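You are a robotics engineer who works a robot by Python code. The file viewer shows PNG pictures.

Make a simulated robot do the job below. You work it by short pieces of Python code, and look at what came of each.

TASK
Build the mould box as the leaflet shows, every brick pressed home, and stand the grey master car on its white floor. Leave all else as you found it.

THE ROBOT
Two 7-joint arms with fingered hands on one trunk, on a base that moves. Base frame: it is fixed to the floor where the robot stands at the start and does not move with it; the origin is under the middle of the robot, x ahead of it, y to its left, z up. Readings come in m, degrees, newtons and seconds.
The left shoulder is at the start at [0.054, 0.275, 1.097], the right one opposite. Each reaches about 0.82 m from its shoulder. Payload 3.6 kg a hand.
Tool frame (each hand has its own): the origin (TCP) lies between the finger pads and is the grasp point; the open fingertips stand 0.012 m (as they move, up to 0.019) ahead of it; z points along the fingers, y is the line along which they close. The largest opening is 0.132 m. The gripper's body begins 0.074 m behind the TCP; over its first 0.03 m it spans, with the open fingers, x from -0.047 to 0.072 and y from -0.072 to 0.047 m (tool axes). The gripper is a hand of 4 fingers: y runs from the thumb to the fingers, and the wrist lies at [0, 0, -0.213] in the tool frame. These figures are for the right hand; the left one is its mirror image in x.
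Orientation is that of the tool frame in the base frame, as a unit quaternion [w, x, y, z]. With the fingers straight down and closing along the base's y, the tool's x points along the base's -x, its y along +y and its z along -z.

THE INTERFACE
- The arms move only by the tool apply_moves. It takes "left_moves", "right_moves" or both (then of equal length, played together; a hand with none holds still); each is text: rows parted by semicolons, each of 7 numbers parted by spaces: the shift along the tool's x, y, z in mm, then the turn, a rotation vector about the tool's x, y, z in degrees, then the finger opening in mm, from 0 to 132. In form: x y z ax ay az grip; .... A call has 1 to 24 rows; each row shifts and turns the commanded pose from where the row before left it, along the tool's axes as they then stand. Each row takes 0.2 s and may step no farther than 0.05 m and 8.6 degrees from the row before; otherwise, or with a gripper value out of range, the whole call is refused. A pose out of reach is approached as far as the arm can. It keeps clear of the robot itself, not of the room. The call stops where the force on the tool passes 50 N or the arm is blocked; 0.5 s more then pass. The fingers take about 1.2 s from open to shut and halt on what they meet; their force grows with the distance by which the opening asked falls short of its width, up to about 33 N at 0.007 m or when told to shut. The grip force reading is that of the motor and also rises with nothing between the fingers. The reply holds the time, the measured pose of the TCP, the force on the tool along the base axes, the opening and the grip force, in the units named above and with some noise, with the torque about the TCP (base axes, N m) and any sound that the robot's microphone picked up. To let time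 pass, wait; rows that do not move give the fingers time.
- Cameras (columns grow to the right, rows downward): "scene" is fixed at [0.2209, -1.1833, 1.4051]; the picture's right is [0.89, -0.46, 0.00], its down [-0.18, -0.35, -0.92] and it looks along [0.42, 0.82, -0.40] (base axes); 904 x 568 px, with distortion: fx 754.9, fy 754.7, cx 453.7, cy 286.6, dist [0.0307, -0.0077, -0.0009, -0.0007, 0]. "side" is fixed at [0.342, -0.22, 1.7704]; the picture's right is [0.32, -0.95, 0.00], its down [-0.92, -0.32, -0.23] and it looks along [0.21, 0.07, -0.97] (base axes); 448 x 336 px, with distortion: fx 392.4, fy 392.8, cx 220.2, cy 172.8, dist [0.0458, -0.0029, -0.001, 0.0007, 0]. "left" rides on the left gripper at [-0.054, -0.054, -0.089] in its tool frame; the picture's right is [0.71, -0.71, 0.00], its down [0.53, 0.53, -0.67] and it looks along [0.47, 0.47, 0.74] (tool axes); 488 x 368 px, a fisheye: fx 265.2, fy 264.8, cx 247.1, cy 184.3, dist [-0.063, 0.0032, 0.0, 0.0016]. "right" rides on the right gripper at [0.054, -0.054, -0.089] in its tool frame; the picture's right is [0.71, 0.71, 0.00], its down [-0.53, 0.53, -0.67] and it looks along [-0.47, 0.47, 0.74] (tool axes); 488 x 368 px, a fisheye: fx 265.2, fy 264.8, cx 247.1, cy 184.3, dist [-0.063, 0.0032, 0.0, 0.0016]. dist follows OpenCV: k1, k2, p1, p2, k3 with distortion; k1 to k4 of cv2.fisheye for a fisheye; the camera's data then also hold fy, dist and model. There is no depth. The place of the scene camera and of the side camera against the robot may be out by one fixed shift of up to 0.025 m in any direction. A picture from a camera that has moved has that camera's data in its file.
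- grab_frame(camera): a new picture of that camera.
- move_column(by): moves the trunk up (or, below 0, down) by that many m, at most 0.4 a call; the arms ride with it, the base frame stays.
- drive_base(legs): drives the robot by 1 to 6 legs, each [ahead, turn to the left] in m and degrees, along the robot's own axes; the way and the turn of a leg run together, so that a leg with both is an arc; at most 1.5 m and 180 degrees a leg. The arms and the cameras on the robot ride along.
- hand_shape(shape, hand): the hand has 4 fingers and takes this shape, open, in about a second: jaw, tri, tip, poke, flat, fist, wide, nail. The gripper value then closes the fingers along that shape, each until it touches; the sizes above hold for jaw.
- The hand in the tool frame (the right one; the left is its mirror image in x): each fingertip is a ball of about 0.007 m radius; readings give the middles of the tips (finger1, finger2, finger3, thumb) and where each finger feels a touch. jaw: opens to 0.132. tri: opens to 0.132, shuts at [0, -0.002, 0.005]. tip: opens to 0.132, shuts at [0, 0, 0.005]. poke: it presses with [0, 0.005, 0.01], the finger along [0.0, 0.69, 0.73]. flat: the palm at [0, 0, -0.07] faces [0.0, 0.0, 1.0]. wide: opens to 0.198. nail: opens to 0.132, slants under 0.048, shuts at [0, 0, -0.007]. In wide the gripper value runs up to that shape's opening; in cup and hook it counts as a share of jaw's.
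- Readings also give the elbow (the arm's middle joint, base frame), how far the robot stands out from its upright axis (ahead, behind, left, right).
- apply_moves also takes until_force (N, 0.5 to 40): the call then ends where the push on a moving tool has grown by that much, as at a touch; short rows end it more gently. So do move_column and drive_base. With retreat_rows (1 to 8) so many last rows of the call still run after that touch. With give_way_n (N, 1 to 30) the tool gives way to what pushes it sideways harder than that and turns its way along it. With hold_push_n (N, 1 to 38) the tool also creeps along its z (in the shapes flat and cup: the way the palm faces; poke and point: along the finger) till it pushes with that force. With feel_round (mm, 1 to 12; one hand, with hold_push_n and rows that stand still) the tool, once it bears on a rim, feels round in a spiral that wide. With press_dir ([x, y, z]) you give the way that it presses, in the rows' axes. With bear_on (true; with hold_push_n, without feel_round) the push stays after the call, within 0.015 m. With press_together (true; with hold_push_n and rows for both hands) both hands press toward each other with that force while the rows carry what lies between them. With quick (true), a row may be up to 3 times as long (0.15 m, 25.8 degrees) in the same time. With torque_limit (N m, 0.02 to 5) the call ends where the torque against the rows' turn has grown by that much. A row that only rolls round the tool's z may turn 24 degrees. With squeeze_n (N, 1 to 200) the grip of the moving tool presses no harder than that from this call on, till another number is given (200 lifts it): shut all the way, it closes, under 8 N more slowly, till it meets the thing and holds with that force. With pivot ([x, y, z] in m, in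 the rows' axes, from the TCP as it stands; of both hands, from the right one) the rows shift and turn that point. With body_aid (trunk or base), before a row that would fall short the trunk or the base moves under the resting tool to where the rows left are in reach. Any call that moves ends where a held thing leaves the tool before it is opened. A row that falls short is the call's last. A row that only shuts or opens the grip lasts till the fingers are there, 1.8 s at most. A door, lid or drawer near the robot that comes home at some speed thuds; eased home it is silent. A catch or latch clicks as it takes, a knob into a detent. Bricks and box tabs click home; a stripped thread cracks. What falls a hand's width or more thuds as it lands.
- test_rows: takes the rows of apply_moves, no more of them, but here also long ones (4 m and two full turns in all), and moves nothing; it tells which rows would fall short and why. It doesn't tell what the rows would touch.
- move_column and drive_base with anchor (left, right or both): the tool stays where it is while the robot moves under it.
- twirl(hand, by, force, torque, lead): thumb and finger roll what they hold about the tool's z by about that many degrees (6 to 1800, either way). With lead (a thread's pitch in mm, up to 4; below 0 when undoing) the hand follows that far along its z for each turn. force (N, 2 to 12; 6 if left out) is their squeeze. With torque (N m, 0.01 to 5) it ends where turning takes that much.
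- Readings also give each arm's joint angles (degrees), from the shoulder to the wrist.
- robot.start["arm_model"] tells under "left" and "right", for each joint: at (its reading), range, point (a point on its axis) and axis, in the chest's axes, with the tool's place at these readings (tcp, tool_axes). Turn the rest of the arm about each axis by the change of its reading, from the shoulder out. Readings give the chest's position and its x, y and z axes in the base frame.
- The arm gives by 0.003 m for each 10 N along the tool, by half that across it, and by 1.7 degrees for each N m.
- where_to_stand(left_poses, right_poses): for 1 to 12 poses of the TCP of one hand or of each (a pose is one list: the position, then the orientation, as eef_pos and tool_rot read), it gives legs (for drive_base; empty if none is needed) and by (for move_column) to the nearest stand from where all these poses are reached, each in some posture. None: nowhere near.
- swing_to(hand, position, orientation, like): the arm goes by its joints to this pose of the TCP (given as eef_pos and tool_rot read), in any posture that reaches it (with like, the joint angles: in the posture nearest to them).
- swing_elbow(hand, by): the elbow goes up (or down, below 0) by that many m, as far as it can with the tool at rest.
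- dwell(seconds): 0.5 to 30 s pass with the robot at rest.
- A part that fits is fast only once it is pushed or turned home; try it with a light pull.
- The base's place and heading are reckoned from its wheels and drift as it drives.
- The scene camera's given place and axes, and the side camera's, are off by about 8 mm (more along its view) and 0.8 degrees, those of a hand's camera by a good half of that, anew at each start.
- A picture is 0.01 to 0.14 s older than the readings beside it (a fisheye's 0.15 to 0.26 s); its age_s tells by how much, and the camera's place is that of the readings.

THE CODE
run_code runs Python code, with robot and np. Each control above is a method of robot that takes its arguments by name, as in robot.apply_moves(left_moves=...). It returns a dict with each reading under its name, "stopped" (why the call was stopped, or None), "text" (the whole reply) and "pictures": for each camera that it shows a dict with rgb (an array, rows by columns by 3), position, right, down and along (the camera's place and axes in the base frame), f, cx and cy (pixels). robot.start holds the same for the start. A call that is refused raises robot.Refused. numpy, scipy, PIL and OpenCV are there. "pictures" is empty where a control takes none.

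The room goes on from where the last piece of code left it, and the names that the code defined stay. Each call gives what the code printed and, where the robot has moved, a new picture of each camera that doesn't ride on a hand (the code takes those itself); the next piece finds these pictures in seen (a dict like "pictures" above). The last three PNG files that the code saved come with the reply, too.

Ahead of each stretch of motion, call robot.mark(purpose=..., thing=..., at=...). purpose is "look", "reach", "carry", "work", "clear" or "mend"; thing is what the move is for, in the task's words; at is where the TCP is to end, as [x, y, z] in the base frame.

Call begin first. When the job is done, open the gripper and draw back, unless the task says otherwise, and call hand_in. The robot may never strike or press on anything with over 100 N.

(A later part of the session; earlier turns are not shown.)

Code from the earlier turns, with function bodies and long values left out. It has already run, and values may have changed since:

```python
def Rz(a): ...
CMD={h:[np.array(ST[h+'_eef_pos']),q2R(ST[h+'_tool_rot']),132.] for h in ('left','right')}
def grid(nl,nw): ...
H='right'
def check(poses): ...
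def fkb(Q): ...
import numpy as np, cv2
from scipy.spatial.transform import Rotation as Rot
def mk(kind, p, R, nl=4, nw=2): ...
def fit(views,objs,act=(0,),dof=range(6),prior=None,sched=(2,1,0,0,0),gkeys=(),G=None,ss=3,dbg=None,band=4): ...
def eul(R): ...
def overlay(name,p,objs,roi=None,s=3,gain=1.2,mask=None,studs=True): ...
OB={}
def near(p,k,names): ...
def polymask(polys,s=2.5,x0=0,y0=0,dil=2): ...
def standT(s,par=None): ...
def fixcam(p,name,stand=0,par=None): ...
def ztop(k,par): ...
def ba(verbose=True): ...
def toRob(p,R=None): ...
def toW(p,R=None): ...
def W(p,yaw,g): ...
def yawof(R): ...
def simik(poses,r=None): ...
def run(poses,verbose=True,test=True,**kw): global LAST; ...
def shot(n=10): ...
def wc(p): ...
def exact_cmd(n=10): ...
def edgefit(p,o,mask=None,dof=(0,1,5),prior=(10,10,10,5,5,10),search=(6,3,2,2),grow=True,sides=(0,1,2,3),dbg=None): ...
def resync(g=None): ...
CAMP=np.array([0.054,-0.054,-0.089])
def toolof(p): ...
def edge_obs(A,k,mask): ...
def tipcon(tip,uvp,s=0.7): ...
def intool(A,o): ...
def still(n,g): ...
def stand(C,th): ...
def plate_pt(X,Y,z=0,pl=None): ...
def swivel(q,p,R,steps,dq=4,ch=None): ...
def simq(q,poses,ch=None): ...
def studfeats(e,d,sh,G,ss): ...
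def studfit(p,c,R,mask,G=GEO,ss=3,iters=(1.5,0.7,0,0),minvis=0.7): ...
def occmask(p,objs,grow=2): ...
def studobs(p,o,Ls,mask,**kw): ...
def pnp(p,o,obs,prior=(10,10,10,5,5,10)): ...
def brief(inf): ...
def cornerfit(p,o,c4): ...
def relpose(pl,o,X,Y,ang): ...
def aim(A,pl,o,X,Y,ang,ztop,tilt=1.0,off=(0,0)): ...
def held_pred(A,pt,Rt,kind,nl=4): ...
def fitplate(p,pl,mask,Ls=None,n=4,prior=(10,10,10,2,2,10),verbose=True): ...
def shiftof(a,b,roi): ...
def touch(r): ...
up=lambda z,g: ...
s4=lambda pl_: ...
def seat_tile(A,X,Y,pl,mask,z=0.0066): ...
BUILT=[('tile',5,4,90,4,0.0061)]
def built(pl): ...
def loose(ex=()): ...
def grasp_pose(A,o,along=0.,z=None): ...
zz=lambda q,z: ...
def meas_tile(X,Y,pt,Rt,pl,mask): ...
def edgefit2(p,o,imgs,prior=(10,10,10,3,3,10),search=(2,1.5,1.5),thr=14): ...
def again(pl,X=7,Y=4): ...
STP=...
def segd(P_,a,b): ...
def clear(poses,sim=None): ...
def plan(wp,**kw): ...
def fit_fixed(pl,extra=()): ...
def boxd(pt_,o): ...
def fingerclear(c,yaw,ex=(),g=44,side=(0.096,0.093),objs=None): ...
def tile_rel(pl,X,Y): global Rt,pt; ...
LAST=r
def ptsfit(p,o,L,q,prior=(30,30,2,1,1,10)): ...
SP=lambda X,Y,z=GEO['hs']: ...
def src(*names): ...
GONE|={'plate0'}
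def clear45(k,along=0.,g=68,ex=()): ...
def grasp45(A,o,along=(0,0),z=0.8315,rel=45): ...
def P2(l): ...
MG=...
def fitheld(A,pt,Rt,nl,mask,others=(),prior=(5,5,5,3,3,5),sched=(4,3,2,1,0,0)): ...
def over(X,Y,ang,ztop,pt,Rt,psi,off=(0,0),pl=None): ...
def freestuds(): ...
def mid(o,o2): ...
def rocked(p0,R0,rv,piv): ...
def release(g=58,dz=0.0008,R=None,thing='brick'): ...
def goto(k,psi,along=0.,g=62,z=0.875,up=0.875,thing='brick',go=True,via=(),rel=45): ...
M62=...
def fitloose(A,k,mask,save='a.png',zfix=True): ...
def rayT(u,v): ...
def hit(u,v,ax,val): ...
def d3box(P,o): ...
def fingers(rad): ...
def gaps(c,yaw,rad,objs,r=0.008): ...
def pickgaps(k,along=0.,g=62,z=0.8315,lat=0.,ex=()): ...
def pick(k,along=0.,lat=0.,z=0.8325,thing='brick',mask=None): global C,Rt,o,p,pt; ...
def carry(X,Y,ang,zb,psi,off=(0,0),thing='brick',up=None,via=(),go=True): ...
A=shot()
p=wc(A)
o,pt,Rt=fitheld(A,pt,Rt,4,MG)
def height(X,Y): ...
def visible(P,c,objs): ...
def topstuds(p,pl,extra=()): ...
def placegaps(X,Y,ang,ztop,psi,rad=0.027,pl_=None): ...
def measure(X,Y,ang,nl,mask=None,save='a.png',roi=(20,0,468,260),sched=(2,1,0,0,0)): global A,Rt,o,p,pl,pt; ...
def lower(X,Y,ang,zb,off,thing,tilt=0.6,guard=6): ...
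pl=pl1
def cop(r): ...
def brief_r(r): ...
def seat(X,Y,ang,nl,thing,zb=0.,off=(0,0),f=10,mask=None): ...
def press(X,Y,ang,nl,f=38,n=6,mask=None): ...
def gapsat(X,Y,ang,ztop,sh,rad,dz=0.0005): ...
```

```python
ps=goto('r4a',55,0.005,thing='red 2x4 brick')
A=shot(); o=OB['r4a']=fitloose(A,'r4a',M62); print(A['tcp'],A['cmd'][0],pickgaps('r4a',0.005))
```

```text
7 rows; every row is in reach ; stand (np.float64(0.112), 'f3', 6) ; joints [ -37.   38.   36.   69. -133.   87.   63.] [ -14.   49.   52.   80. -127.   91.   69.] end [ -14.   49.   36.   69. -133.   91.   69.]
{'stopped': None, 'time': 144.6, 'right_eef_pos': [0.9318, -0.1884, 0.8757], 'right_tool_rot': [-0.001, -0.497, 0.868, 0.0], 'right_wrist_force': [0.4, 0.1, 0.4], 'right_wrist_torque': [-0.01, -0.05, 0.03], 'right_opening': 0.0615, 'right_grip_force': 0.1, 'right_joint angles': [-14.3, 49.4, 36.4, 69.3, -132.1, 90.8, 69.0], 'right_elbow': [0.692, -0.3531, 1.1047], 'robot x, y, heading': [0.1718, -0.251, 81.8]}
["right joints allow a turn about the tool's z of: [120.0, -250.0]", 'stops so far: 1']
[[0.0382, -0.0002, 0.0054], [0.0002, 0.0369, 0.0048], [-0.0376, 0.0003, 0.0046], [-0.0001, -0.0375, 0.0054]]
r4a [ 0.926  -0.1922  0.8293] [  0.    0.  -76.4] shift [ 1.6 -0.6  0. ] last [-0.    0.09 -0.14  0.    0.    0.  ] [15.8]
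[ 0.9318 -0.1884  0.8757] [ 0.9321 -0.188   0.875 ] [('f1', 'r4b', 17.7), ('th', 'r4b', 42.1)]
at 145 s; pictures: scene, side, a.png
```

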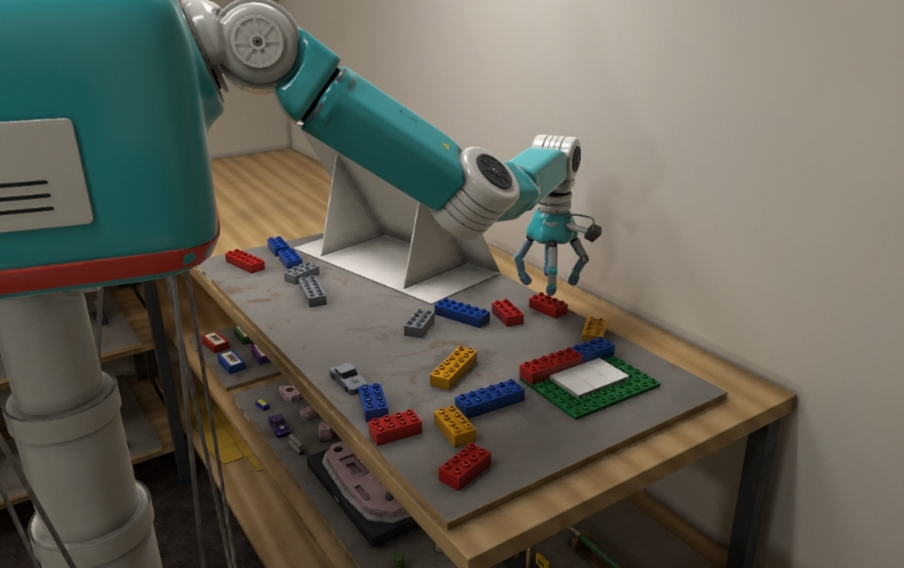

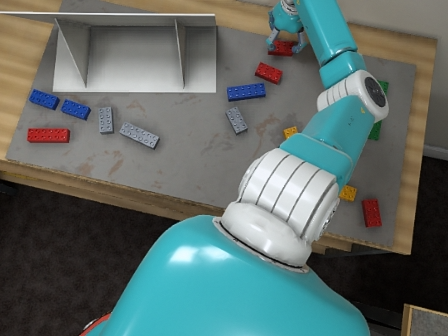

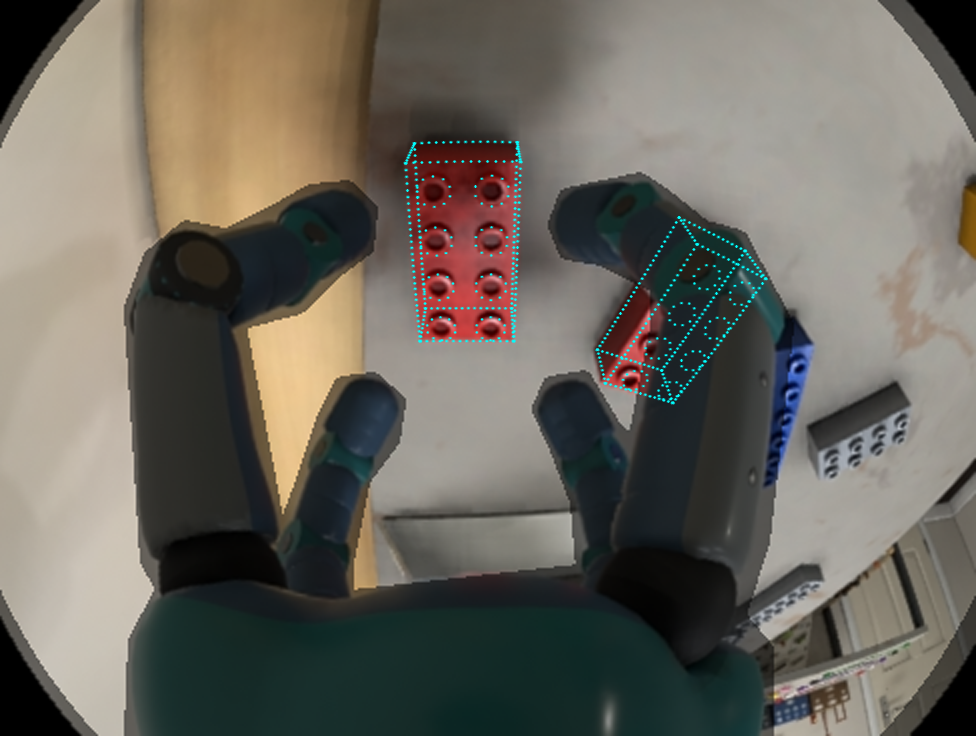

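```python
def release(g=55,dz=0.0013,R=None,thing='brick'):
    """take the push off and open a little"""
    p0,R0,g0=CMD[H]; z=LAST['right_eef_pos'][2]+dz; R=R or R0
    q=zz(p0,z); robot.mark(purpose='clear',thing=thing,at=list(map(float,q+[0,0,0.03])))
    r=run([(zz(p0,(p0[2]+z)/2),R0,g0),(q,R,g0),(q,R,g)],verbose=False)
    print('released',r['stopped'],r['right_eef_pos'],r['right_wrist_force'],r['right_opening'],r['right_fingertips'],touch(r),[l for l in r['text'].split('\n') if 'heard' in l])
    return r
if pick('r4a',0.005,z=0.8328,thing='red 2x4 brick'):
    if LAST['right_opening']>0.038 and LAST['right_grip_force']>25:
        pl=OB['plate']; ps=carry(1,4,90,0.027,49,off=(-0.0005,-0.0015),thing='red 2x4 brick')
        measure(1,4,90,4,save='b.png',sched=(4,3,2,1,0,0,0))
```

```text
None [0.9335, -0.1908, 0.8347] [-0.6, -0.5, -0.7] []
0.0445 32.7 [-0.9, -0.4, -0.3] [[0.0273, 0.0003, 0.0042], [0.0003, 0.0272, 0.0034], [-0.0265, 0.0005, 0.0039], [0.0006, -0.026, 0.0043]] ['right_touch: [[0.0252, -0.0033, 0.0069], [-0.0031, 0.0259, 0.0103], [-0.0257, 0.0028, 0.0092], [0.0014, -0.0249, 0.004]]']
held [-2.63  1.89 -1.11] [-0.38 -2.34 44.92] {'sd': array([0.05, 0.15, 0.18, 0.15, 0.23, 0.11]), 'last': array([-0.09,  0.45, -0.45,  0.12,  0.05,  0.  ]), 'tot': array([ 0.93, -1.66,  2.39, -2.31, -0.12,  0.1 ]), 'err': [13.8]}
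10 rows; every row is in reach ; stand (np.float64(0.111), 'f3', 0) ; joints [ -53.   21.   34.   64. -133.   84.   66.] [ -13.   49.   52.  101. -125.   91.   73.] end [ -53.   21.   52.  101. -126.   84.   66.] yaw 50.1
{'stopped': None, 'time': 150.4, 'right_eef_pos': [0.7848, -0.4324, 0.8624], 'right_tool_rot': [-0.001, -0.425, 0.905, 0.0], 'right_wrist_force': [-0.3, 1.1, -0.4], 'right_wrist_torque': [0.0, -0.01, -0.02], 'right_opening': 0.0448, 'right_grip_force': 33.1, 'right_joint angles': [-52.0, 20.8, 52.8, 100.5, -126.3, 85.2, 64.8], 'right_elbow': [0.5171, -0.5311, 1.1175], 'robot x, y, heading': [0.1718, -0.2509, 81.8]}
["right joints allow a turn about the tool's z of: [140.0, -250.0]", 'stops so far: 1']
[[0.0273, 0.0003, 0.0042], [0.0003, 0.0272, 0.0034], [-0.0265, 0.0005, 0.0039], [0.0006, -0.026, 0.0043]] ['right_touch: [[0.025, -0.0026, 0.0078], [-0.0039, 0.0262, 0.0101], [-0.0263, 0.003, 0.0102], [0.0016, -0.0238, 0.0043]]']
plate [ 0.8393 -0.428   0.8165] [-0.23  0.29  4.33] n 28 med 0.16134397138861264 | held [-5.1  4.3  2.4] err [17.6]
rel [ 0.15  2.04 42.81 -0.52 -0.4   0.12] [ 0.15  1.8  43.39 -1.2  -0.66  0.09] 8 0.13
at 150 s; pictures: scene, side, a.png, b.png
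```

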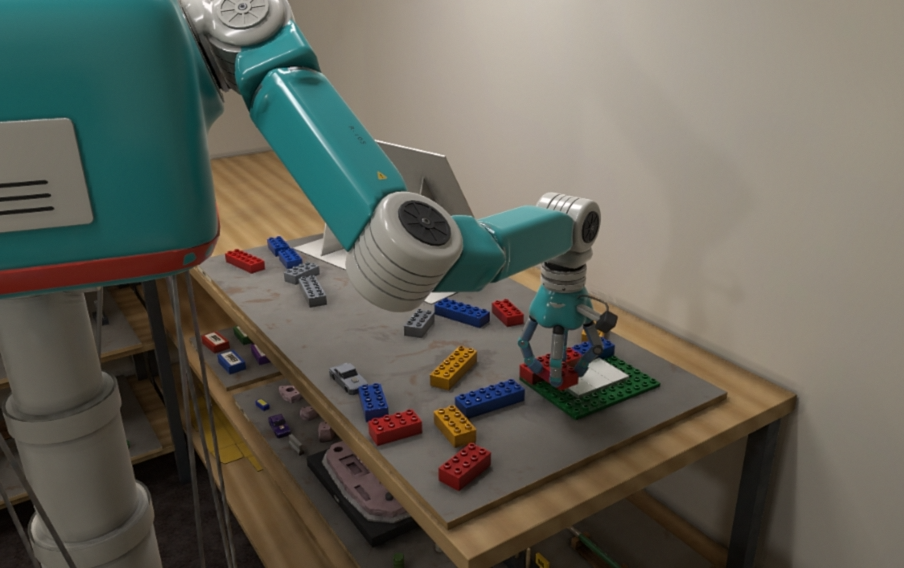

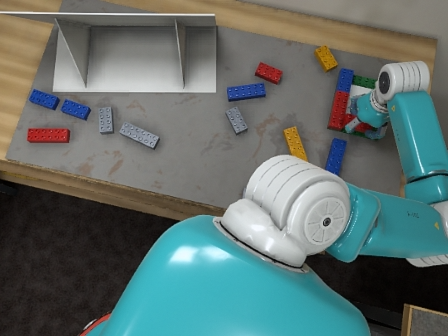

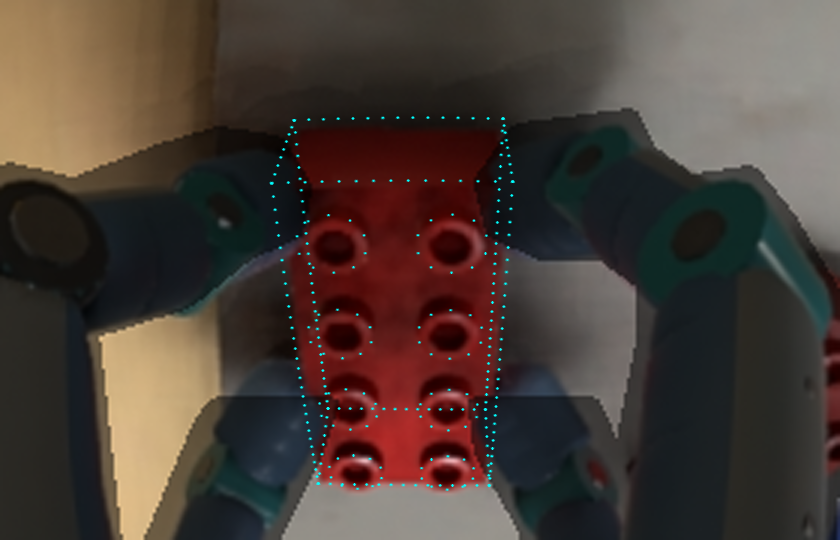

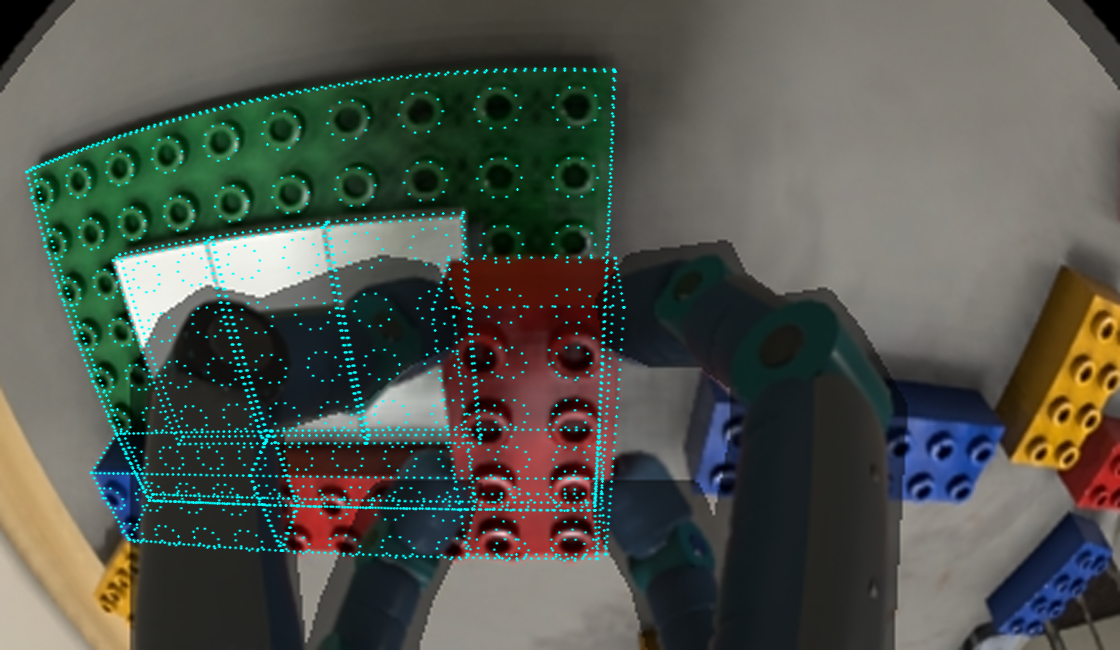

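```python
MGA=MG|polymask([P2([(335,400),(355,368),(380,356),(405,362),(410,400)]),P2([(528,400),(530,362),(555,358),(578,375),(595,400)])])
measure(1,4,90,4,mask=MGA,save=None)
r=lower(1,4,90,0.0048,(-0.0005,-0.0013),'red 2x4 brick')
measure(1,4,90,4,mask=MGA)
```

```text
plate [ 0.8393 -0.428   0.8164] [-0.25  0.26  4.32] n 30 med 0.16068510596252078 | held [-5.1  4.3  2.4] err [17.2]
rel [ 0.13  2.02 42.93 -0.47 -0.44  0.12] [ 0.14  1.73 43.55 -1.23 -0.65  0.07] 8 0.13
None [0.7847, -0.4346, 0.8428] cmd [ 0.7857 -0.4347  0.8426] [-0.1, 0.0, 0.5] [0.01, 0.03, -0.02]
plate [ 0.8395 -0.4271  0.8134] [-0.29  0.07  4.36] n 32 med 0.13652762582939426 | held [-5.   4.2  2.2] err [16.6]
rel [ 0.04 -2.23 26.94  0.15 -0.31 -0.4 ] [ 0.06 -2.29 27.32 -0.57 -0.8  -0.41] 8 0.18
at 152 s; pictures: scene, side, a.png
```

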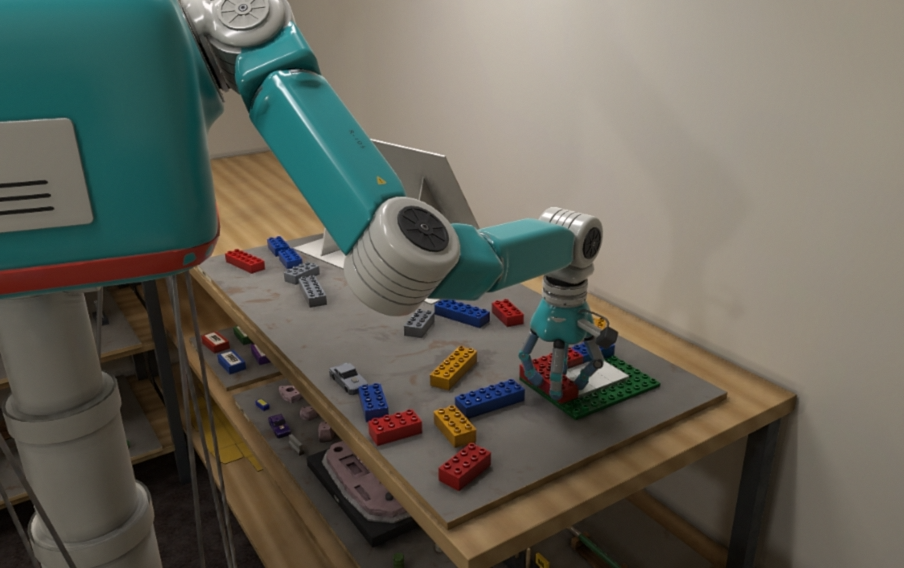

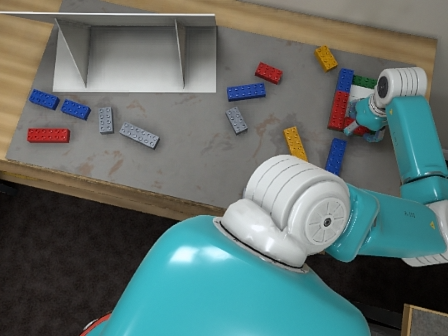

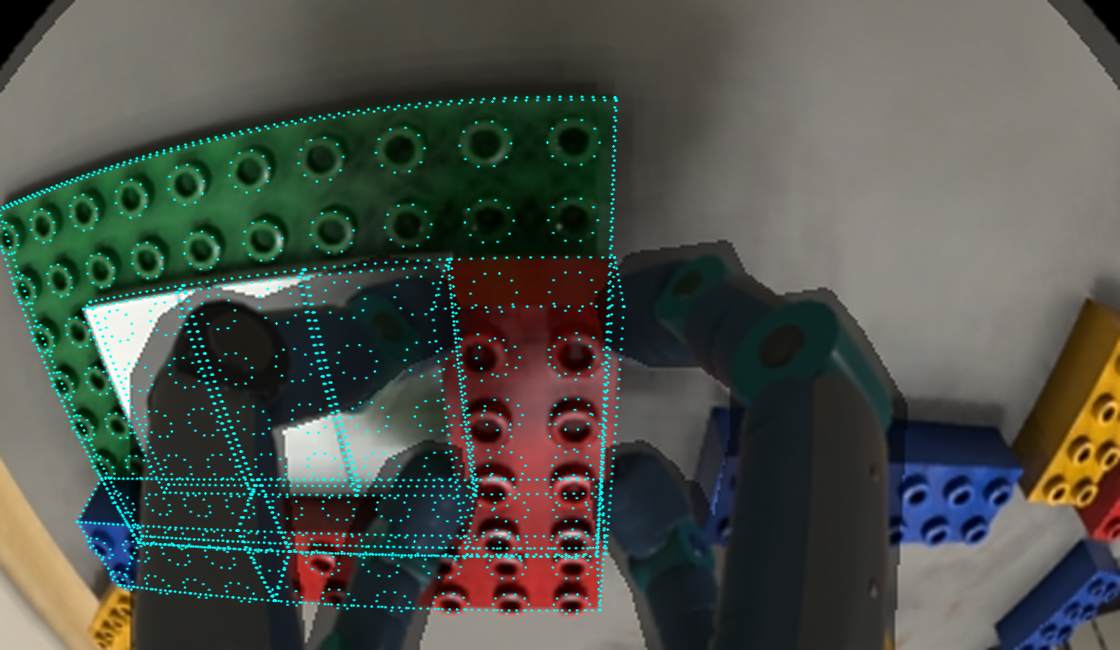

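```python
g=robot.grab_frame(camera='right'); print({k:v for k,v in g['pictures']['right'].items() if k in('age_s',)}, g.get('time'), g['text'][:200])
measure(1,4,90,4,mask=MGA,save=None)
```

```text
{'age_s': 0.205} None taken
plate [ 0.8395 -0.4271  0.8133] [-0.31  0.05  4.37] n 32 med 0.12812017417357413 | held [-5.   4.2  2.2] err [16.7]
rel [ 0.05 -2.25 27.02  0.17 -0.28 -0.4 ] [ 0.07 -2.3  27.38 -0.54 -0.77 -0.42] 8 0.17
at 152 s; pictures: none, as the robot has not moved
```

```python
q,R=aim(A,pl,o,1,4,90,0.027,tilt=0.3,off=(-0.0003,-0.0001)); q[2]=CMD[H][0][2]
robot.mark(purpose='carry',thing='red 2x4 brick',at=list(map(float,q)))
r=run([(q,R,0)]*2,verbose=False); brief_r(r)
measure(1,4,90,4,mask=MGA,save=None); print(A['position'],A['tcp']+A['R'].apply(CAMP))
```

```text
None t 152.4 [0.7851, -0.4333, 0.8437] cmd [ 0.7852 -0.4325  0.8426] F [-0.3, -0.7, 0.1] T [-0.01, 0.02, 0.02] cop [-14.1   3.8] brick at [-0.   6.5] []
plate [ 0.8398 -0.4277  0.8147] [-1.8  -0.32  4.18] n 32 med 0.357609292870595 | held [-5.   4.2  2.2] err [17.3]
rel [-0.99 -0.59 25.52  1.62  0.17  0.23] [-0.97 -0.53 25.79  1.11 -0.19  0.26] 8 0.12
[ 0.7921 -0.5093  0.9303] [ 0.7928 -0.5103  0.9318]
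at 152 s; pictures: scene, side
```

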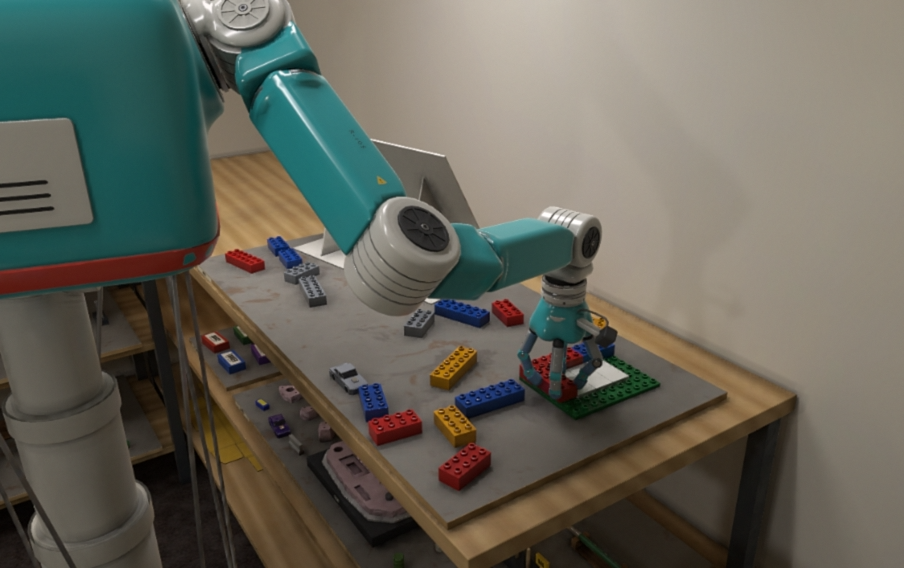

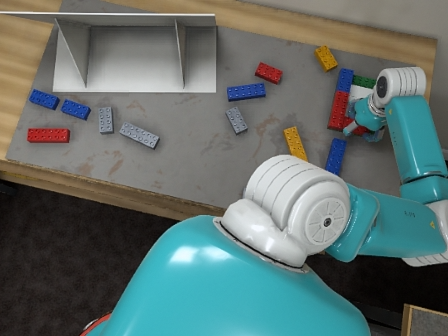

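```python
def bestplate(p,starts,m):
    best=None
    for s in starts:
        s=dict(s,R=Rot.from_euler('xyz',[-0.3,0.15,eul(s['R'])[2]],degrees=True))
        try:
            Ls=topstuds(p,s); a,_=fitplate(p,s,m,Ls,n=3,prior=(5,5,5,0.05,0.05,5),verbose=False); a,inf=fitplate(p,a,m,Ls,n=3,prior=(5,5,5,0.7,0.7,5),verbose=False)
        except Exception as e: continue
        if best is None or inf['med']<best[1]['med']: best=(a,inf)
        if inf['med']<0.2 and inf['n']>=10: break
    return best
def measure(X,Y,ang,nl,mask=None,save='a.png',roi=(20,0,468,260),sched=(2,1,0,0,0)):
    global A,p,o,pl,pt,Rt
    mask=MG if mask is None else mask
    A=shot(); p=wc(A)
    o=held_pred(A,pt,Rt,'brick',nl); b=dict(pl,p=zz(pl['p'],0.8165))
    pl,inf=bestplate(p,[b]+[dict(b,p=b['p']+d) for d in ([0,0,-.002],[0,0,.002],[.002,0,0],[-.002,0,0],[0,.002,0],[0,-.002,0])],mask|occmask(p,[o]))
    for it in range(3):
        os_,i1=fit([(p,mask)],[o]+built(pl)+[pl],act=(0,),prior=(5,5,5,3,3,5),sched=sched if it==0 else (1,0,0)); o=os_[0]
        if np.abs(i1['last'][:3]).max()<0.08: break
    try:
        obs=studobs(p,o,grid(nl,2),mask); o2,inf2=pnp(p,o,obs,(5,5,5,2,2,5))
    except Exception as e: o2=o; inf2={'n':0,'med':9}
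    a,b=relpose(pl,o,X,Y,ang),relpose(pl,o2,X,Y,ang); o=mid(o,o2); pt,Rt=intool(A,o)
    print('plate',np.round(pl['p'],4),np.round(eul(pl['R']),2),'n',inf['n'],'med',round(inf['med'],2),'| held',np.round(pt*1e3,1),'err',i1['err'])
    print('rel',np.round(np.r_[a],2),np.round(np.r_[b],2),inf2['n'],round(inf2['med'],2))
    if save: overlay(save,p,[o,pl]+built(pl),roi=roi,s=2.5,mask=mask)
def lower(X,Y,ang,zb,off,thing,tilt=0.6,guard=6):
    q,R=aim(A,pl,o,X,Y,ang,0.0192+zb,tilt=tilt,off=off); p0=CMD[H][0]; n=max(int(np.ceil((p0[2]-q[2])/0.012)),1)
    robot.mark(purpose='carry',thing=thing,at=list(map(float,q)))
    ps=[(zz(q,p0[2]-0.002),R,0)]+[(zz(q,p0[2]-0.002+(q[2]-p0[2]+0.002)*(i+1)/n),R,0) for i in range(n)]+[(q,R,0)]
    r=run(ps,until_force=guard,verbose=False); print(r['stopped'],r['right_eef_pos'],'cmd',np.round(q,4),r['right_wrist_force'],r['right_wrist_torque'])
    if r['short']: resync(0)
    return r
measure(1,4,90,4,mask=MGA)
```

```text
plate [ 0.8395 -0.4277  0.8164] [-0.22  0.25  4.29] n 33 med 0.14 | held [-5.   4.1  2.2] err [17.1]
rel [-0.99  0.13 23.29 -0.01 -0.4   0.1 ] [-0.96  0.28 23.48 -0.48 -0.73  0.15] 8 0.12
at 152 s; pictures: a.png
```

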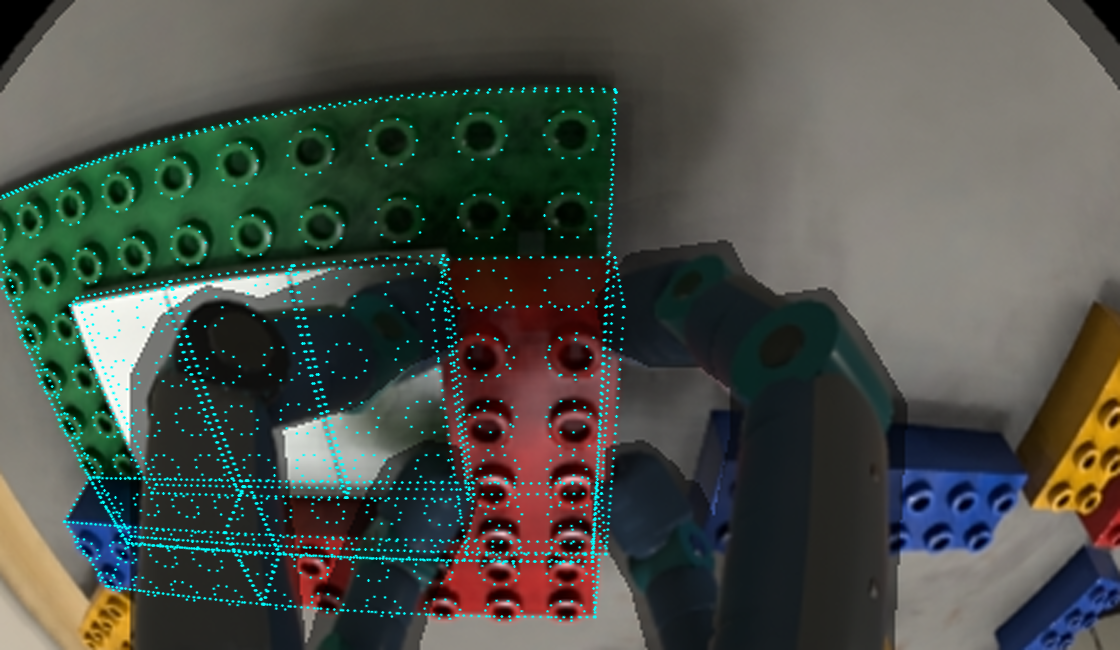

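```python
seat(1,4,90,4,'red 2x4 brick',mask=MGA,off=(0,0.0001))
```

```text
None t 153.8 [0.7854, -0.4327, 0.8415] cmd [ 0.7864 -0.4325  0.8374] F [-2.0, -0.9, 10.0] T [0.05, 0.05, -0.05] cop [-4.5  8.2] brick at [-0.   6.5] []
plate [ 0.8413 -0.4279  0.8174] [-0.37  0.19  4.31] n 33 med 0.14 | held [-5.1  4.2  2.2] err [16.6]
rel [-0.12 -0.31 22.41  0.12 -0.25  0.01] [-0.08  0.1  22.38 -0.16 -0.53  0.03] 8 0.11
at 154 s; pictures: scene, side, a.png
```

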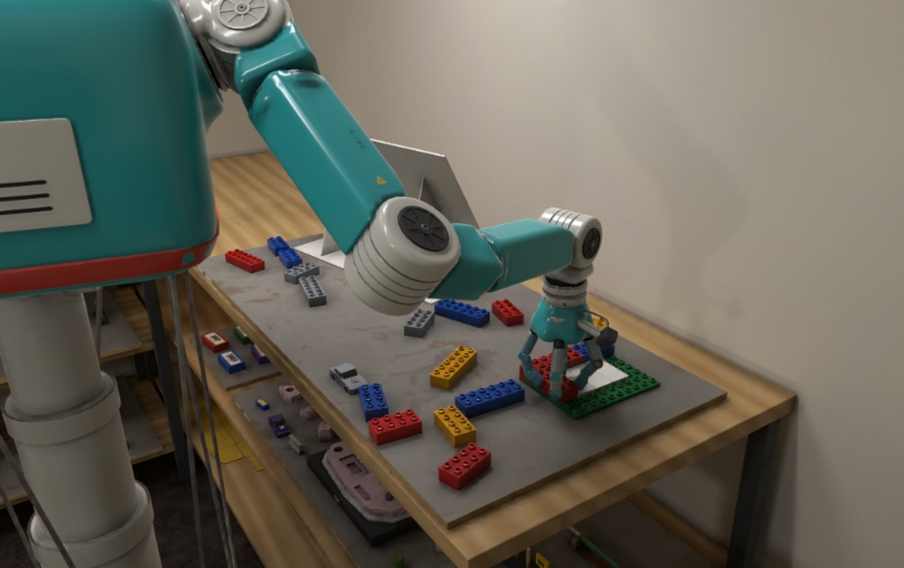

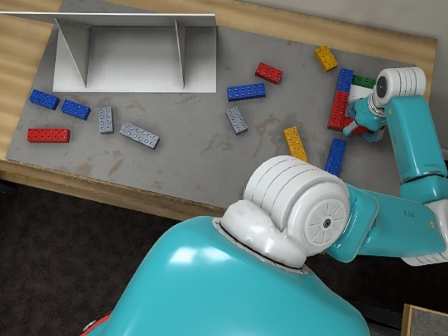

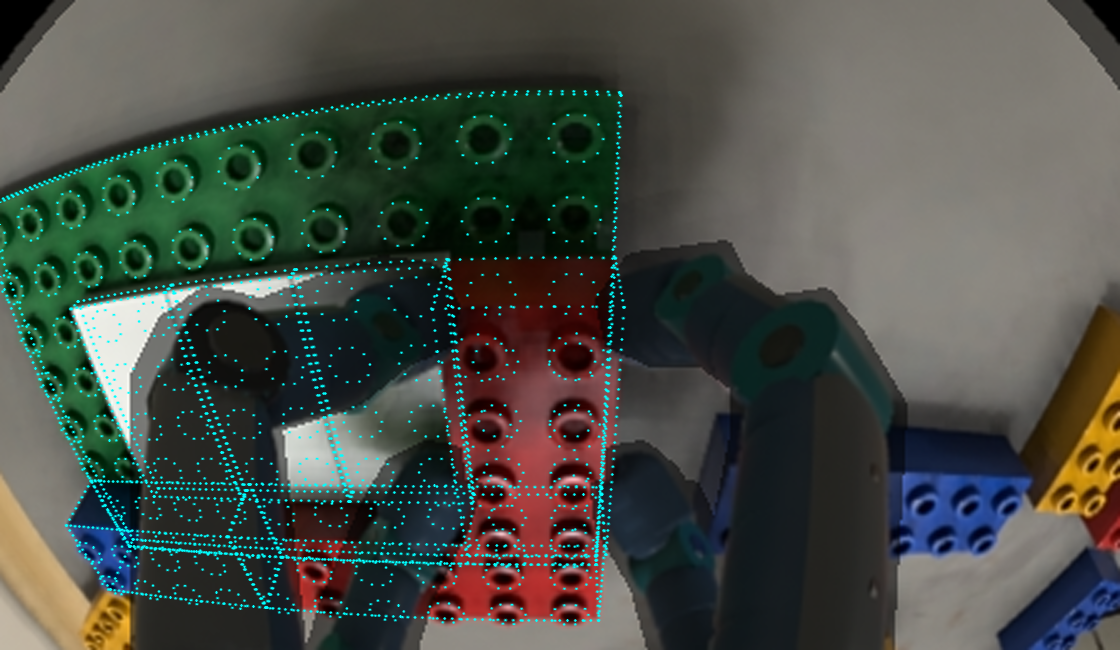

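```python
ok=press(1,4,90,4,f=35,mask=MGA)
```

```text
None t 155.2 [0.7851, -0.4326, 0.8382] cmd [ 0.7863 -0.4323  0.8221] F [-4.6, -2.7, 34.3] T [0.2, 0.27, -0.09] cop [-7.7  8.8] brick at [-0.   6.6] ['heard: click']
[[0.0273, 0.0003, 0.0042], [0.0003, 0.0272, 0.0034], [-0.0265, 0.0005, 0.0039], [0.0006, -0.026, 0.0043]] ['right_touch: [[0.0263, -0.0026, 0.0078], [-0.0025, 0.026, 0.01], [-0.0259, 0.0044, 0.0098], [0.0026, -0.0245, 0.0035]]']
plate [ 0.8398 -0.4276  0.8162] [-0.35  0.23  4.28] n 35 med 0.11 | held [-4.9  4.2  1.8] err [17.1]
rel [ 0.07 -0.15 18.84  0.33  0.   -0.02] [ 0.07 -0.19 19.24 -0.51  0.    0.06] 8 0.13
at 155 s; pictures: scene, side, a.png
```

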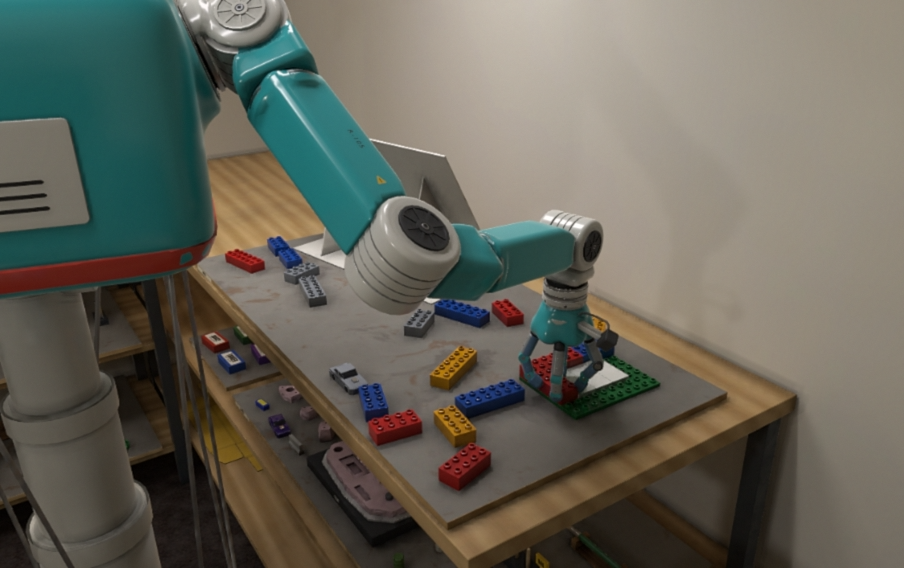

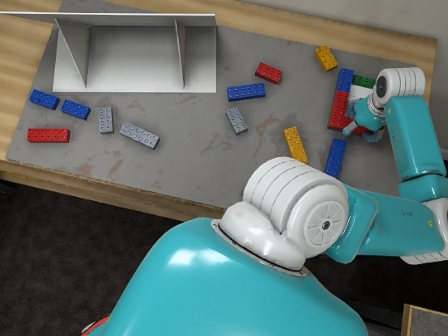

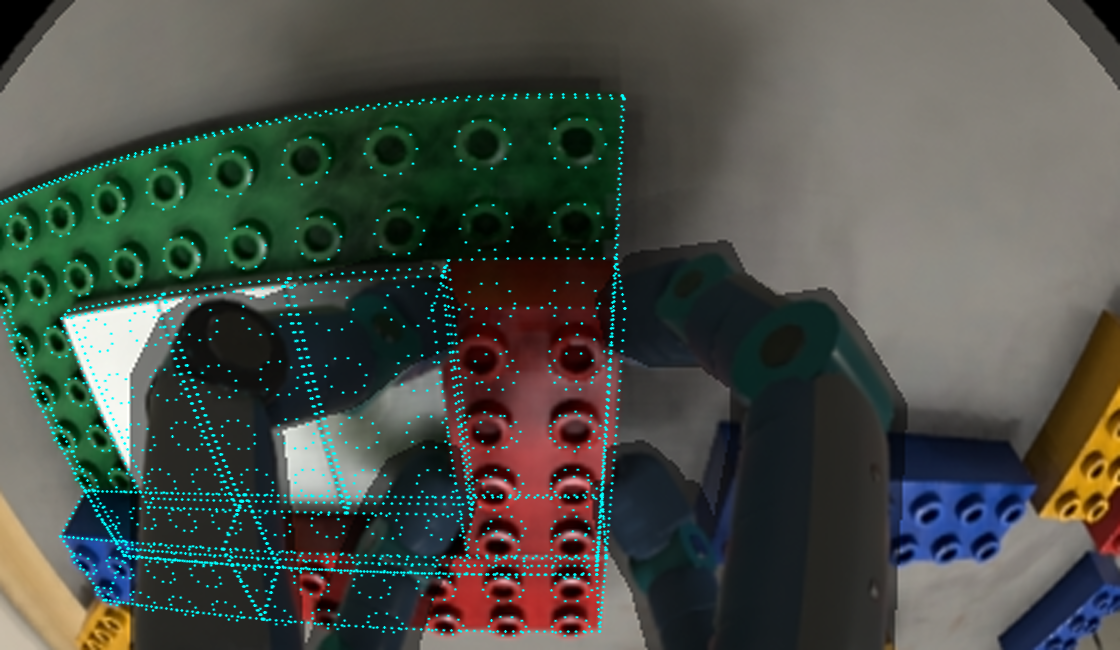

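```python
def done(X,Y,ang,nl,z):
    BUILT.append(('brick',X,Y,ang,nl,z)); OB['plate']=mk('plate',zz(pl['p'],0.8168),Rz(eul(pl['R'])[2]),10,8)
done(1,4,90,4,0.0192)
r=release(thing='red 2x4 brick')
for al in (0.004,0.006): print(pickgaps('b4a',al))
ps=goto('b4a',40,0.006,go=False)
q,R,_=W(zz(OB['b4a']['p'],0.8325),32,62); print(check(ps+[(q,R,62)]), np.round(simik(ps+[(q,R,62)])[-1][0]))
```

```text
released None [0.7856, -0.4323, 0.8412] [-0.5, 0.3, -0.5] 0.0524 [[0.0326, 0.0003, 0.0048], [0.0, 0.0317, 0.005], [-0.0309, -0.0002, 0.0052], [0.0001, -0.0307, 0.0046]] [] []
[('f1', 'car', -0.2), ('f3', 'r4c', 6.4)]
[('f1', 'car', 1.5), ('f3', 'r4c', 4.7)]
9 rows; right hand would fall short: row 8 (row 8: the arm would meet the robot's body; short by 0.031 m and 2.0 degrees; another posture of the arm reaches the last pose; with body_aid the robot looks for a place from which the rows are in reach) ; stand (np.float64(0.302), 'fore', 4) ; joints [ -63.  -15.   28.   99. -155.   84.   64.] [ -52.   21.   53.  141. -125.   91.   94.] end [ -63.  -15.   28.  141. -155.   87.   93.]
right hand would fall short: row 8 (row 8: the arm would meet the robot's body; short by 0.031 m and 2.0 degrees; another posture of the arm reaches the last pose; with body_aid the robot looks for a place from which the rows are in reach) [ -61.  -17.   25.  136. -160.   83.   93.]
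at 157 s; pictures: scene, side
```

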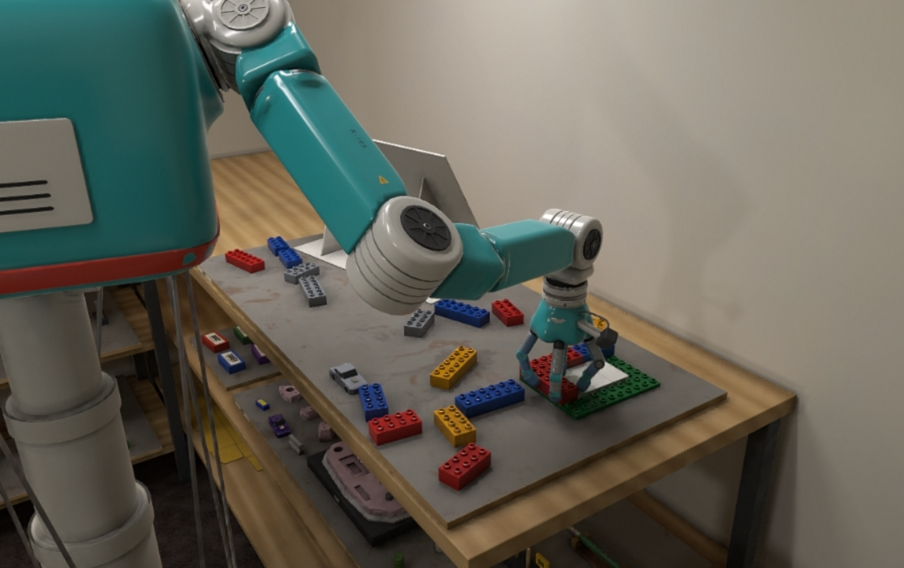

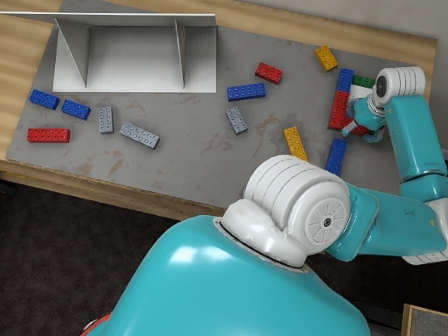

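```python
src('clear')
print(pickgaps('b4d',0.005),pickgaps('b4d',-0.005))
for psi in (45,135):
    ps=goto('b4d',psi,0.005,go=False,up=0.885,via=[W([0.63,-0.10,0.89],(psi+50)/2,62)])
    sim=simik(ps); print(np.round([s[2][2] if False else s[0] for s in sim][::4]))
```

```text
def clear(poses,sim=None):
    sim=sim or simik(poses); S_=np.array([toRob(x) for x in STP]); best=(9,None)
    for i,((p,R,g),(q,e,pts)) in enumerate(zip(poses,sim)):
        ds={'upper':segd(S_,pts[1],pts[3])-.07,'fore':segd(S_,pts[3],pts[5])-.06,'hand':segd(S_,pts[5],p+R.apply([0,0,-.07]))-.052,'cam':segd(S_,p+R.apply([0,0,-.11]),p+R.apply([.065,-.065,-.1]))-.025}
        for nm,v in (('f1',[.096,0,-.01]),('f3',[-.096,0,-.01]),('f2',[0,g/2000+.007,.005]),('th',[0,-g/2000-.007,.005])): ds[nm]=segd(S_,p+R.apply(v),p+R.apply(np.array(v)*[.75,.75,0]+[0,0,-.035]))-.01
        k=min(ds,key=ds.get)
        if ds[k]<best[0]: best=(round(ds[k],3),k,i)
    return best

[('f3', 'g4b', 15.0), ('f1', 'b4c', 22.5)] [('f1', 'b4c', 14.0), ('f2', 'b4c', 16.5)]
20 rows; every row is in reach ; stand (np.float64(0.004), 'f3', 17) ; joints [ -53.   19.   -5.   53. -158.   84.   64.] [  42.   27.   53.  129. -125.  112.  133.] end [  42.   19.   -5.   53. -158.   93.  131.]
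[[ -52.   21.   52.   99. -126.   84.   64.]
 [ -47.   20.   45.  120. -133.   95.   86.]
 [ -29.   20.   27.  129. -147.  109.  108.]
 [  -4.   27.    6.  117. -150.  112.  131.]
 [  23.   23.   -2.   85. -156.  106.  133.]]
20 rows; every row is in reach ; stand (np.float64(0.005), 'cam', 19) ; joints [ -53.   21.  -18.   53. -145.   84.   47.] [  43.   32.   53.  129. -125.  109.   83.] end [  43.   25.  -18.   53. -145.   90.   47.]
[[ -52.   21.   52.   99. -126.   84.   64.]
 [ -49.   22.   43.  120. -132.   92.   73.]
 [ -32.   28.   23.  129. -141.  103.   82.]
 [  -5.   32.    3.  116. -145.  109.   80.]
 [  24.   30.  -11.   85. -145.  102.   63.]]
at 157 s; pictures: scene, side
```

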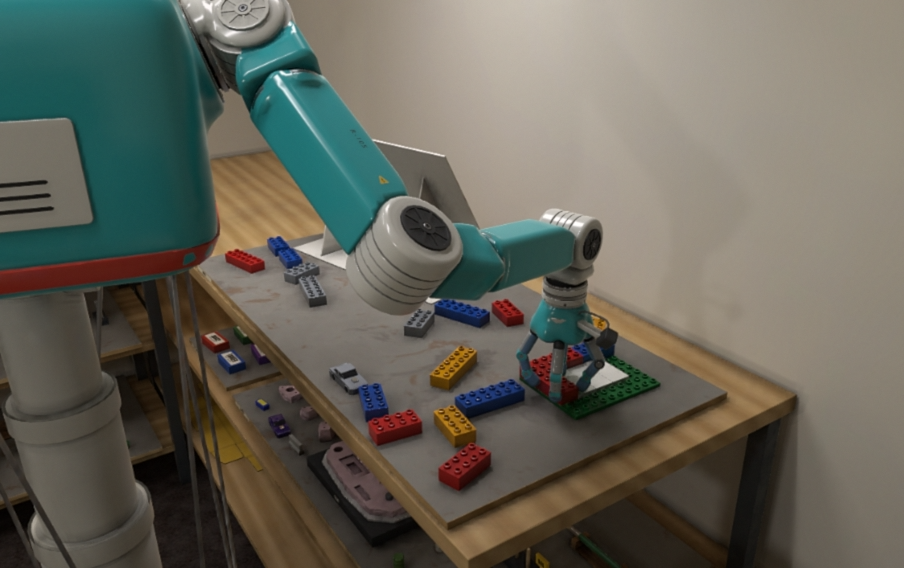

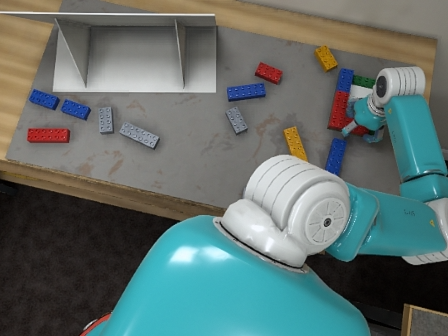

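```python
SHAPE='jaw'
def clear(poses,sim=None,detail=False):
    sim=sim or simik(poses); S_=np.array([toRob(x) for x in STP]); best={}
    for i,((p,R,g),(q,e,pts)) in enumerate(zip(poses,sim)):
        ds={'upper':segd(S_,pts[1],pts[3])-.07,'fore':segd(S_,pts[3],pts[5])-.06,'hand':segd(S_,pts[5],p+R.apply([0,0,-.07]))-.052,'cam':segd(S_,p+R.apply([0,0,-.11]),p+R.apply([.065,-.065,-.1]))-.025}
        a=max(g,45)/2000+.007; s=0.096 if SHAPE!='jaw' else a
        for nm,v in (('f1',[s,0,0]),('f3',[-s,0,0]),('f2',[0,a,.005]),('th',[0,-a,.005])):
            v=np.array(v); u=v*[1,1,0]; u=u/np.linalg.norm(u); ds[nm]=segd(S_,p+R.apply(v),p+R.apply(u*max(0.058,0.75*np.linalg.norm(v))+[0,0,-.035]))-.01
        for k in ds:
            if k not in best or ds[k]<best[k][0]: best[k]=(round(float(ds[k]),3),k,i)
    b=sorted(best.values()); return b[:3] if not detail else b
STP_=np.array(STP); print(STP_.shape,STP_.min(0),STP_.max(0))
near_=STP_[np.argsort(np.linalg.norm(STP_[:,:2]-[0.589,0.247],axis=1))[:3]]; print(near_)
ps=goto('b4d',45,0.005,go=False,up=0.885,via=[W([0.61,-0.08,0.89],48,62)])
q,R,_=W(zz(OB['b4d']['p'],0.8325)-[0,0.005,0],44,62); print(check(ps+[(q,R,62)]),clear(ps+[(q,R,62)]), np.round(simik(ps+[(q,R,62)])[-1][0]))
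```

```text
(520, 3) [ 0.6541 -0.0562  0.811 ] [0.9316 0.3892 1.075 ]
[[0.6541 0.2521 0.811 ]
 [0.657  0.253  0.8217]
 [0.6598 0.2539 0.8325]]
20 rows; every row is in reach ; stand [(0.035, 'fore', 19), (0.041, 'f3', 18), (0.042, 'hand', 19)] ; joints [ -53.   19.   -6.   53. -157.   84.   64.] [  42.   28.   53.  130. -125.  112.  135.] end [  42.   20.   -6.   53. -157.   93.  131.]
every row is in reach [(0.034, 'f3', 20), (0.035, 'fore', 19), (0.036, 'hand', 20)] [  43.   18.   -7.   43. -158.   84.  130.]
at 157 s; pictures: scene, side
```

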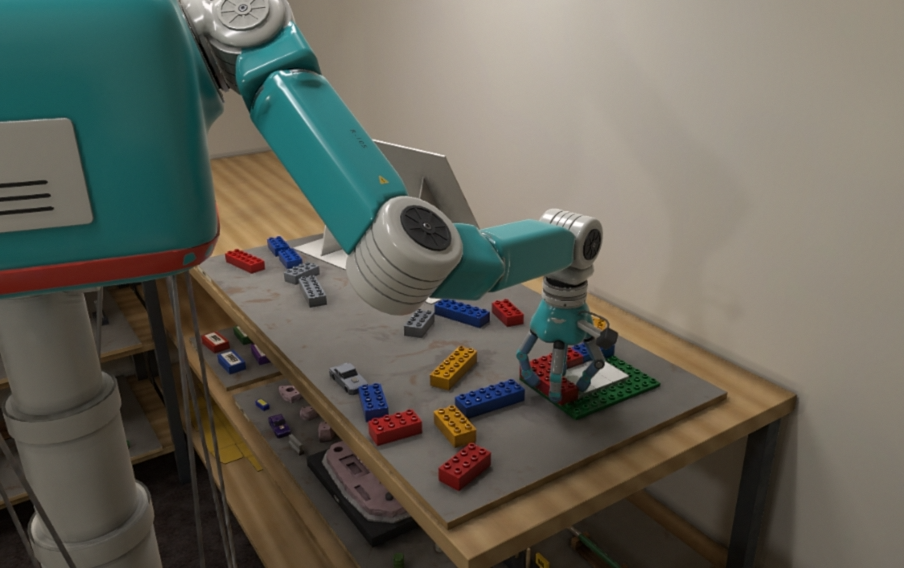

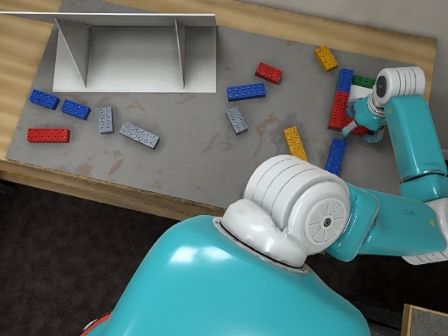

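```python
ps=goto('b4d',45,0.005,up=0.885,via=[W([0.61,-0.08,0.89],48,62)],thing='blue 2x4 brick')
A=shot(); o=OB['b4d']=fitloose(A,'b4d',M62); print(A['tcp'],A['cmd'][0])
for k in ('b4c','g4b','r6b'): OB[k]=fitloose(A,k,M62,None)
print(pickgaps('b4d',0.005))
```

```text
20 rows; every row is in reach ; stand [(0.035, 'fore', 19), (0.041, 'f3', 18), (0.042, 'hand', 19)] ; joints [ -53.   19.   -6.   53. -157.   84.   64.] [  42.   28.   53.  130. -125.  112.  135.] end [  42.   20.   -6.   53. -157.   93.  131.]
{'stopped': None, 'time': 161.0, 'right_eef_pos': [0.5907, 0.2441, 0.875], 'right_tool_rot': [0.0, -0.383, 0.924, 0.0], 'right_wrist_force': [0.8, 0.6, 0.2], 'right_wrist_torque': [0.03, -0.03, -0.01], 'right_opening': 0.0616, 'right_grip_force': 0.1, 'right_joint angles': [43.2, 27.6, -22.5, 54.8, -140.6, 89.8, 139.0], 'right_elbow': [0.591, -0.043, 1.111], 'robot x, y, heading': [0.1718, -0.251, 81.8]}
["right joints allow a turn about the tool's z of: [40.0, -320.0]", 'stops so far: 1']
[[0.0365, 0.0, 0.0049], [-0.0002, 0.0375, 0.0053], [-0.0377, 0.0003, 0.0051], [-0.0006, -0.0374, 0.0051]]
b4d [0.5914 0.2463 0.8281] [  0.    0.  -90.9] shift [ 2.3 -0.3 -1.1] last [ 0.    0.06 -0.13  0.    0.    0.01] [10.6]
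[0.5907 0.2441 0.875 ] [0.5898 0.2457 0.875 ]
b4c [0.5906 0.3305 0.8287] [  0.    0.  -90.6] shift [ 2.7 -1.  -0.5] last [ 0.01  0.34 -0.25  0.    0.   -0.03] [10.4]
g4b [0.5889 0.1627 0.8287] [   0.     0.  -154.5] shift [ 1.6  0.2 -0.6] last [ 0.07  0.06 -0.25  0.    0.    0.01] [24.4]
r6b [0.5085 0.2805 0.8313] [  0.    0.  -71.4] shift [ 4.2 -1.3  2.1] last [-0.14 -0.23  0.48  0.    0.    0.47] [5.9]
[('f3', 'g4b', 14.7), ('f1', 'b4c', 21.9)]
at 161 s; pictures: scene, side, a.png
```

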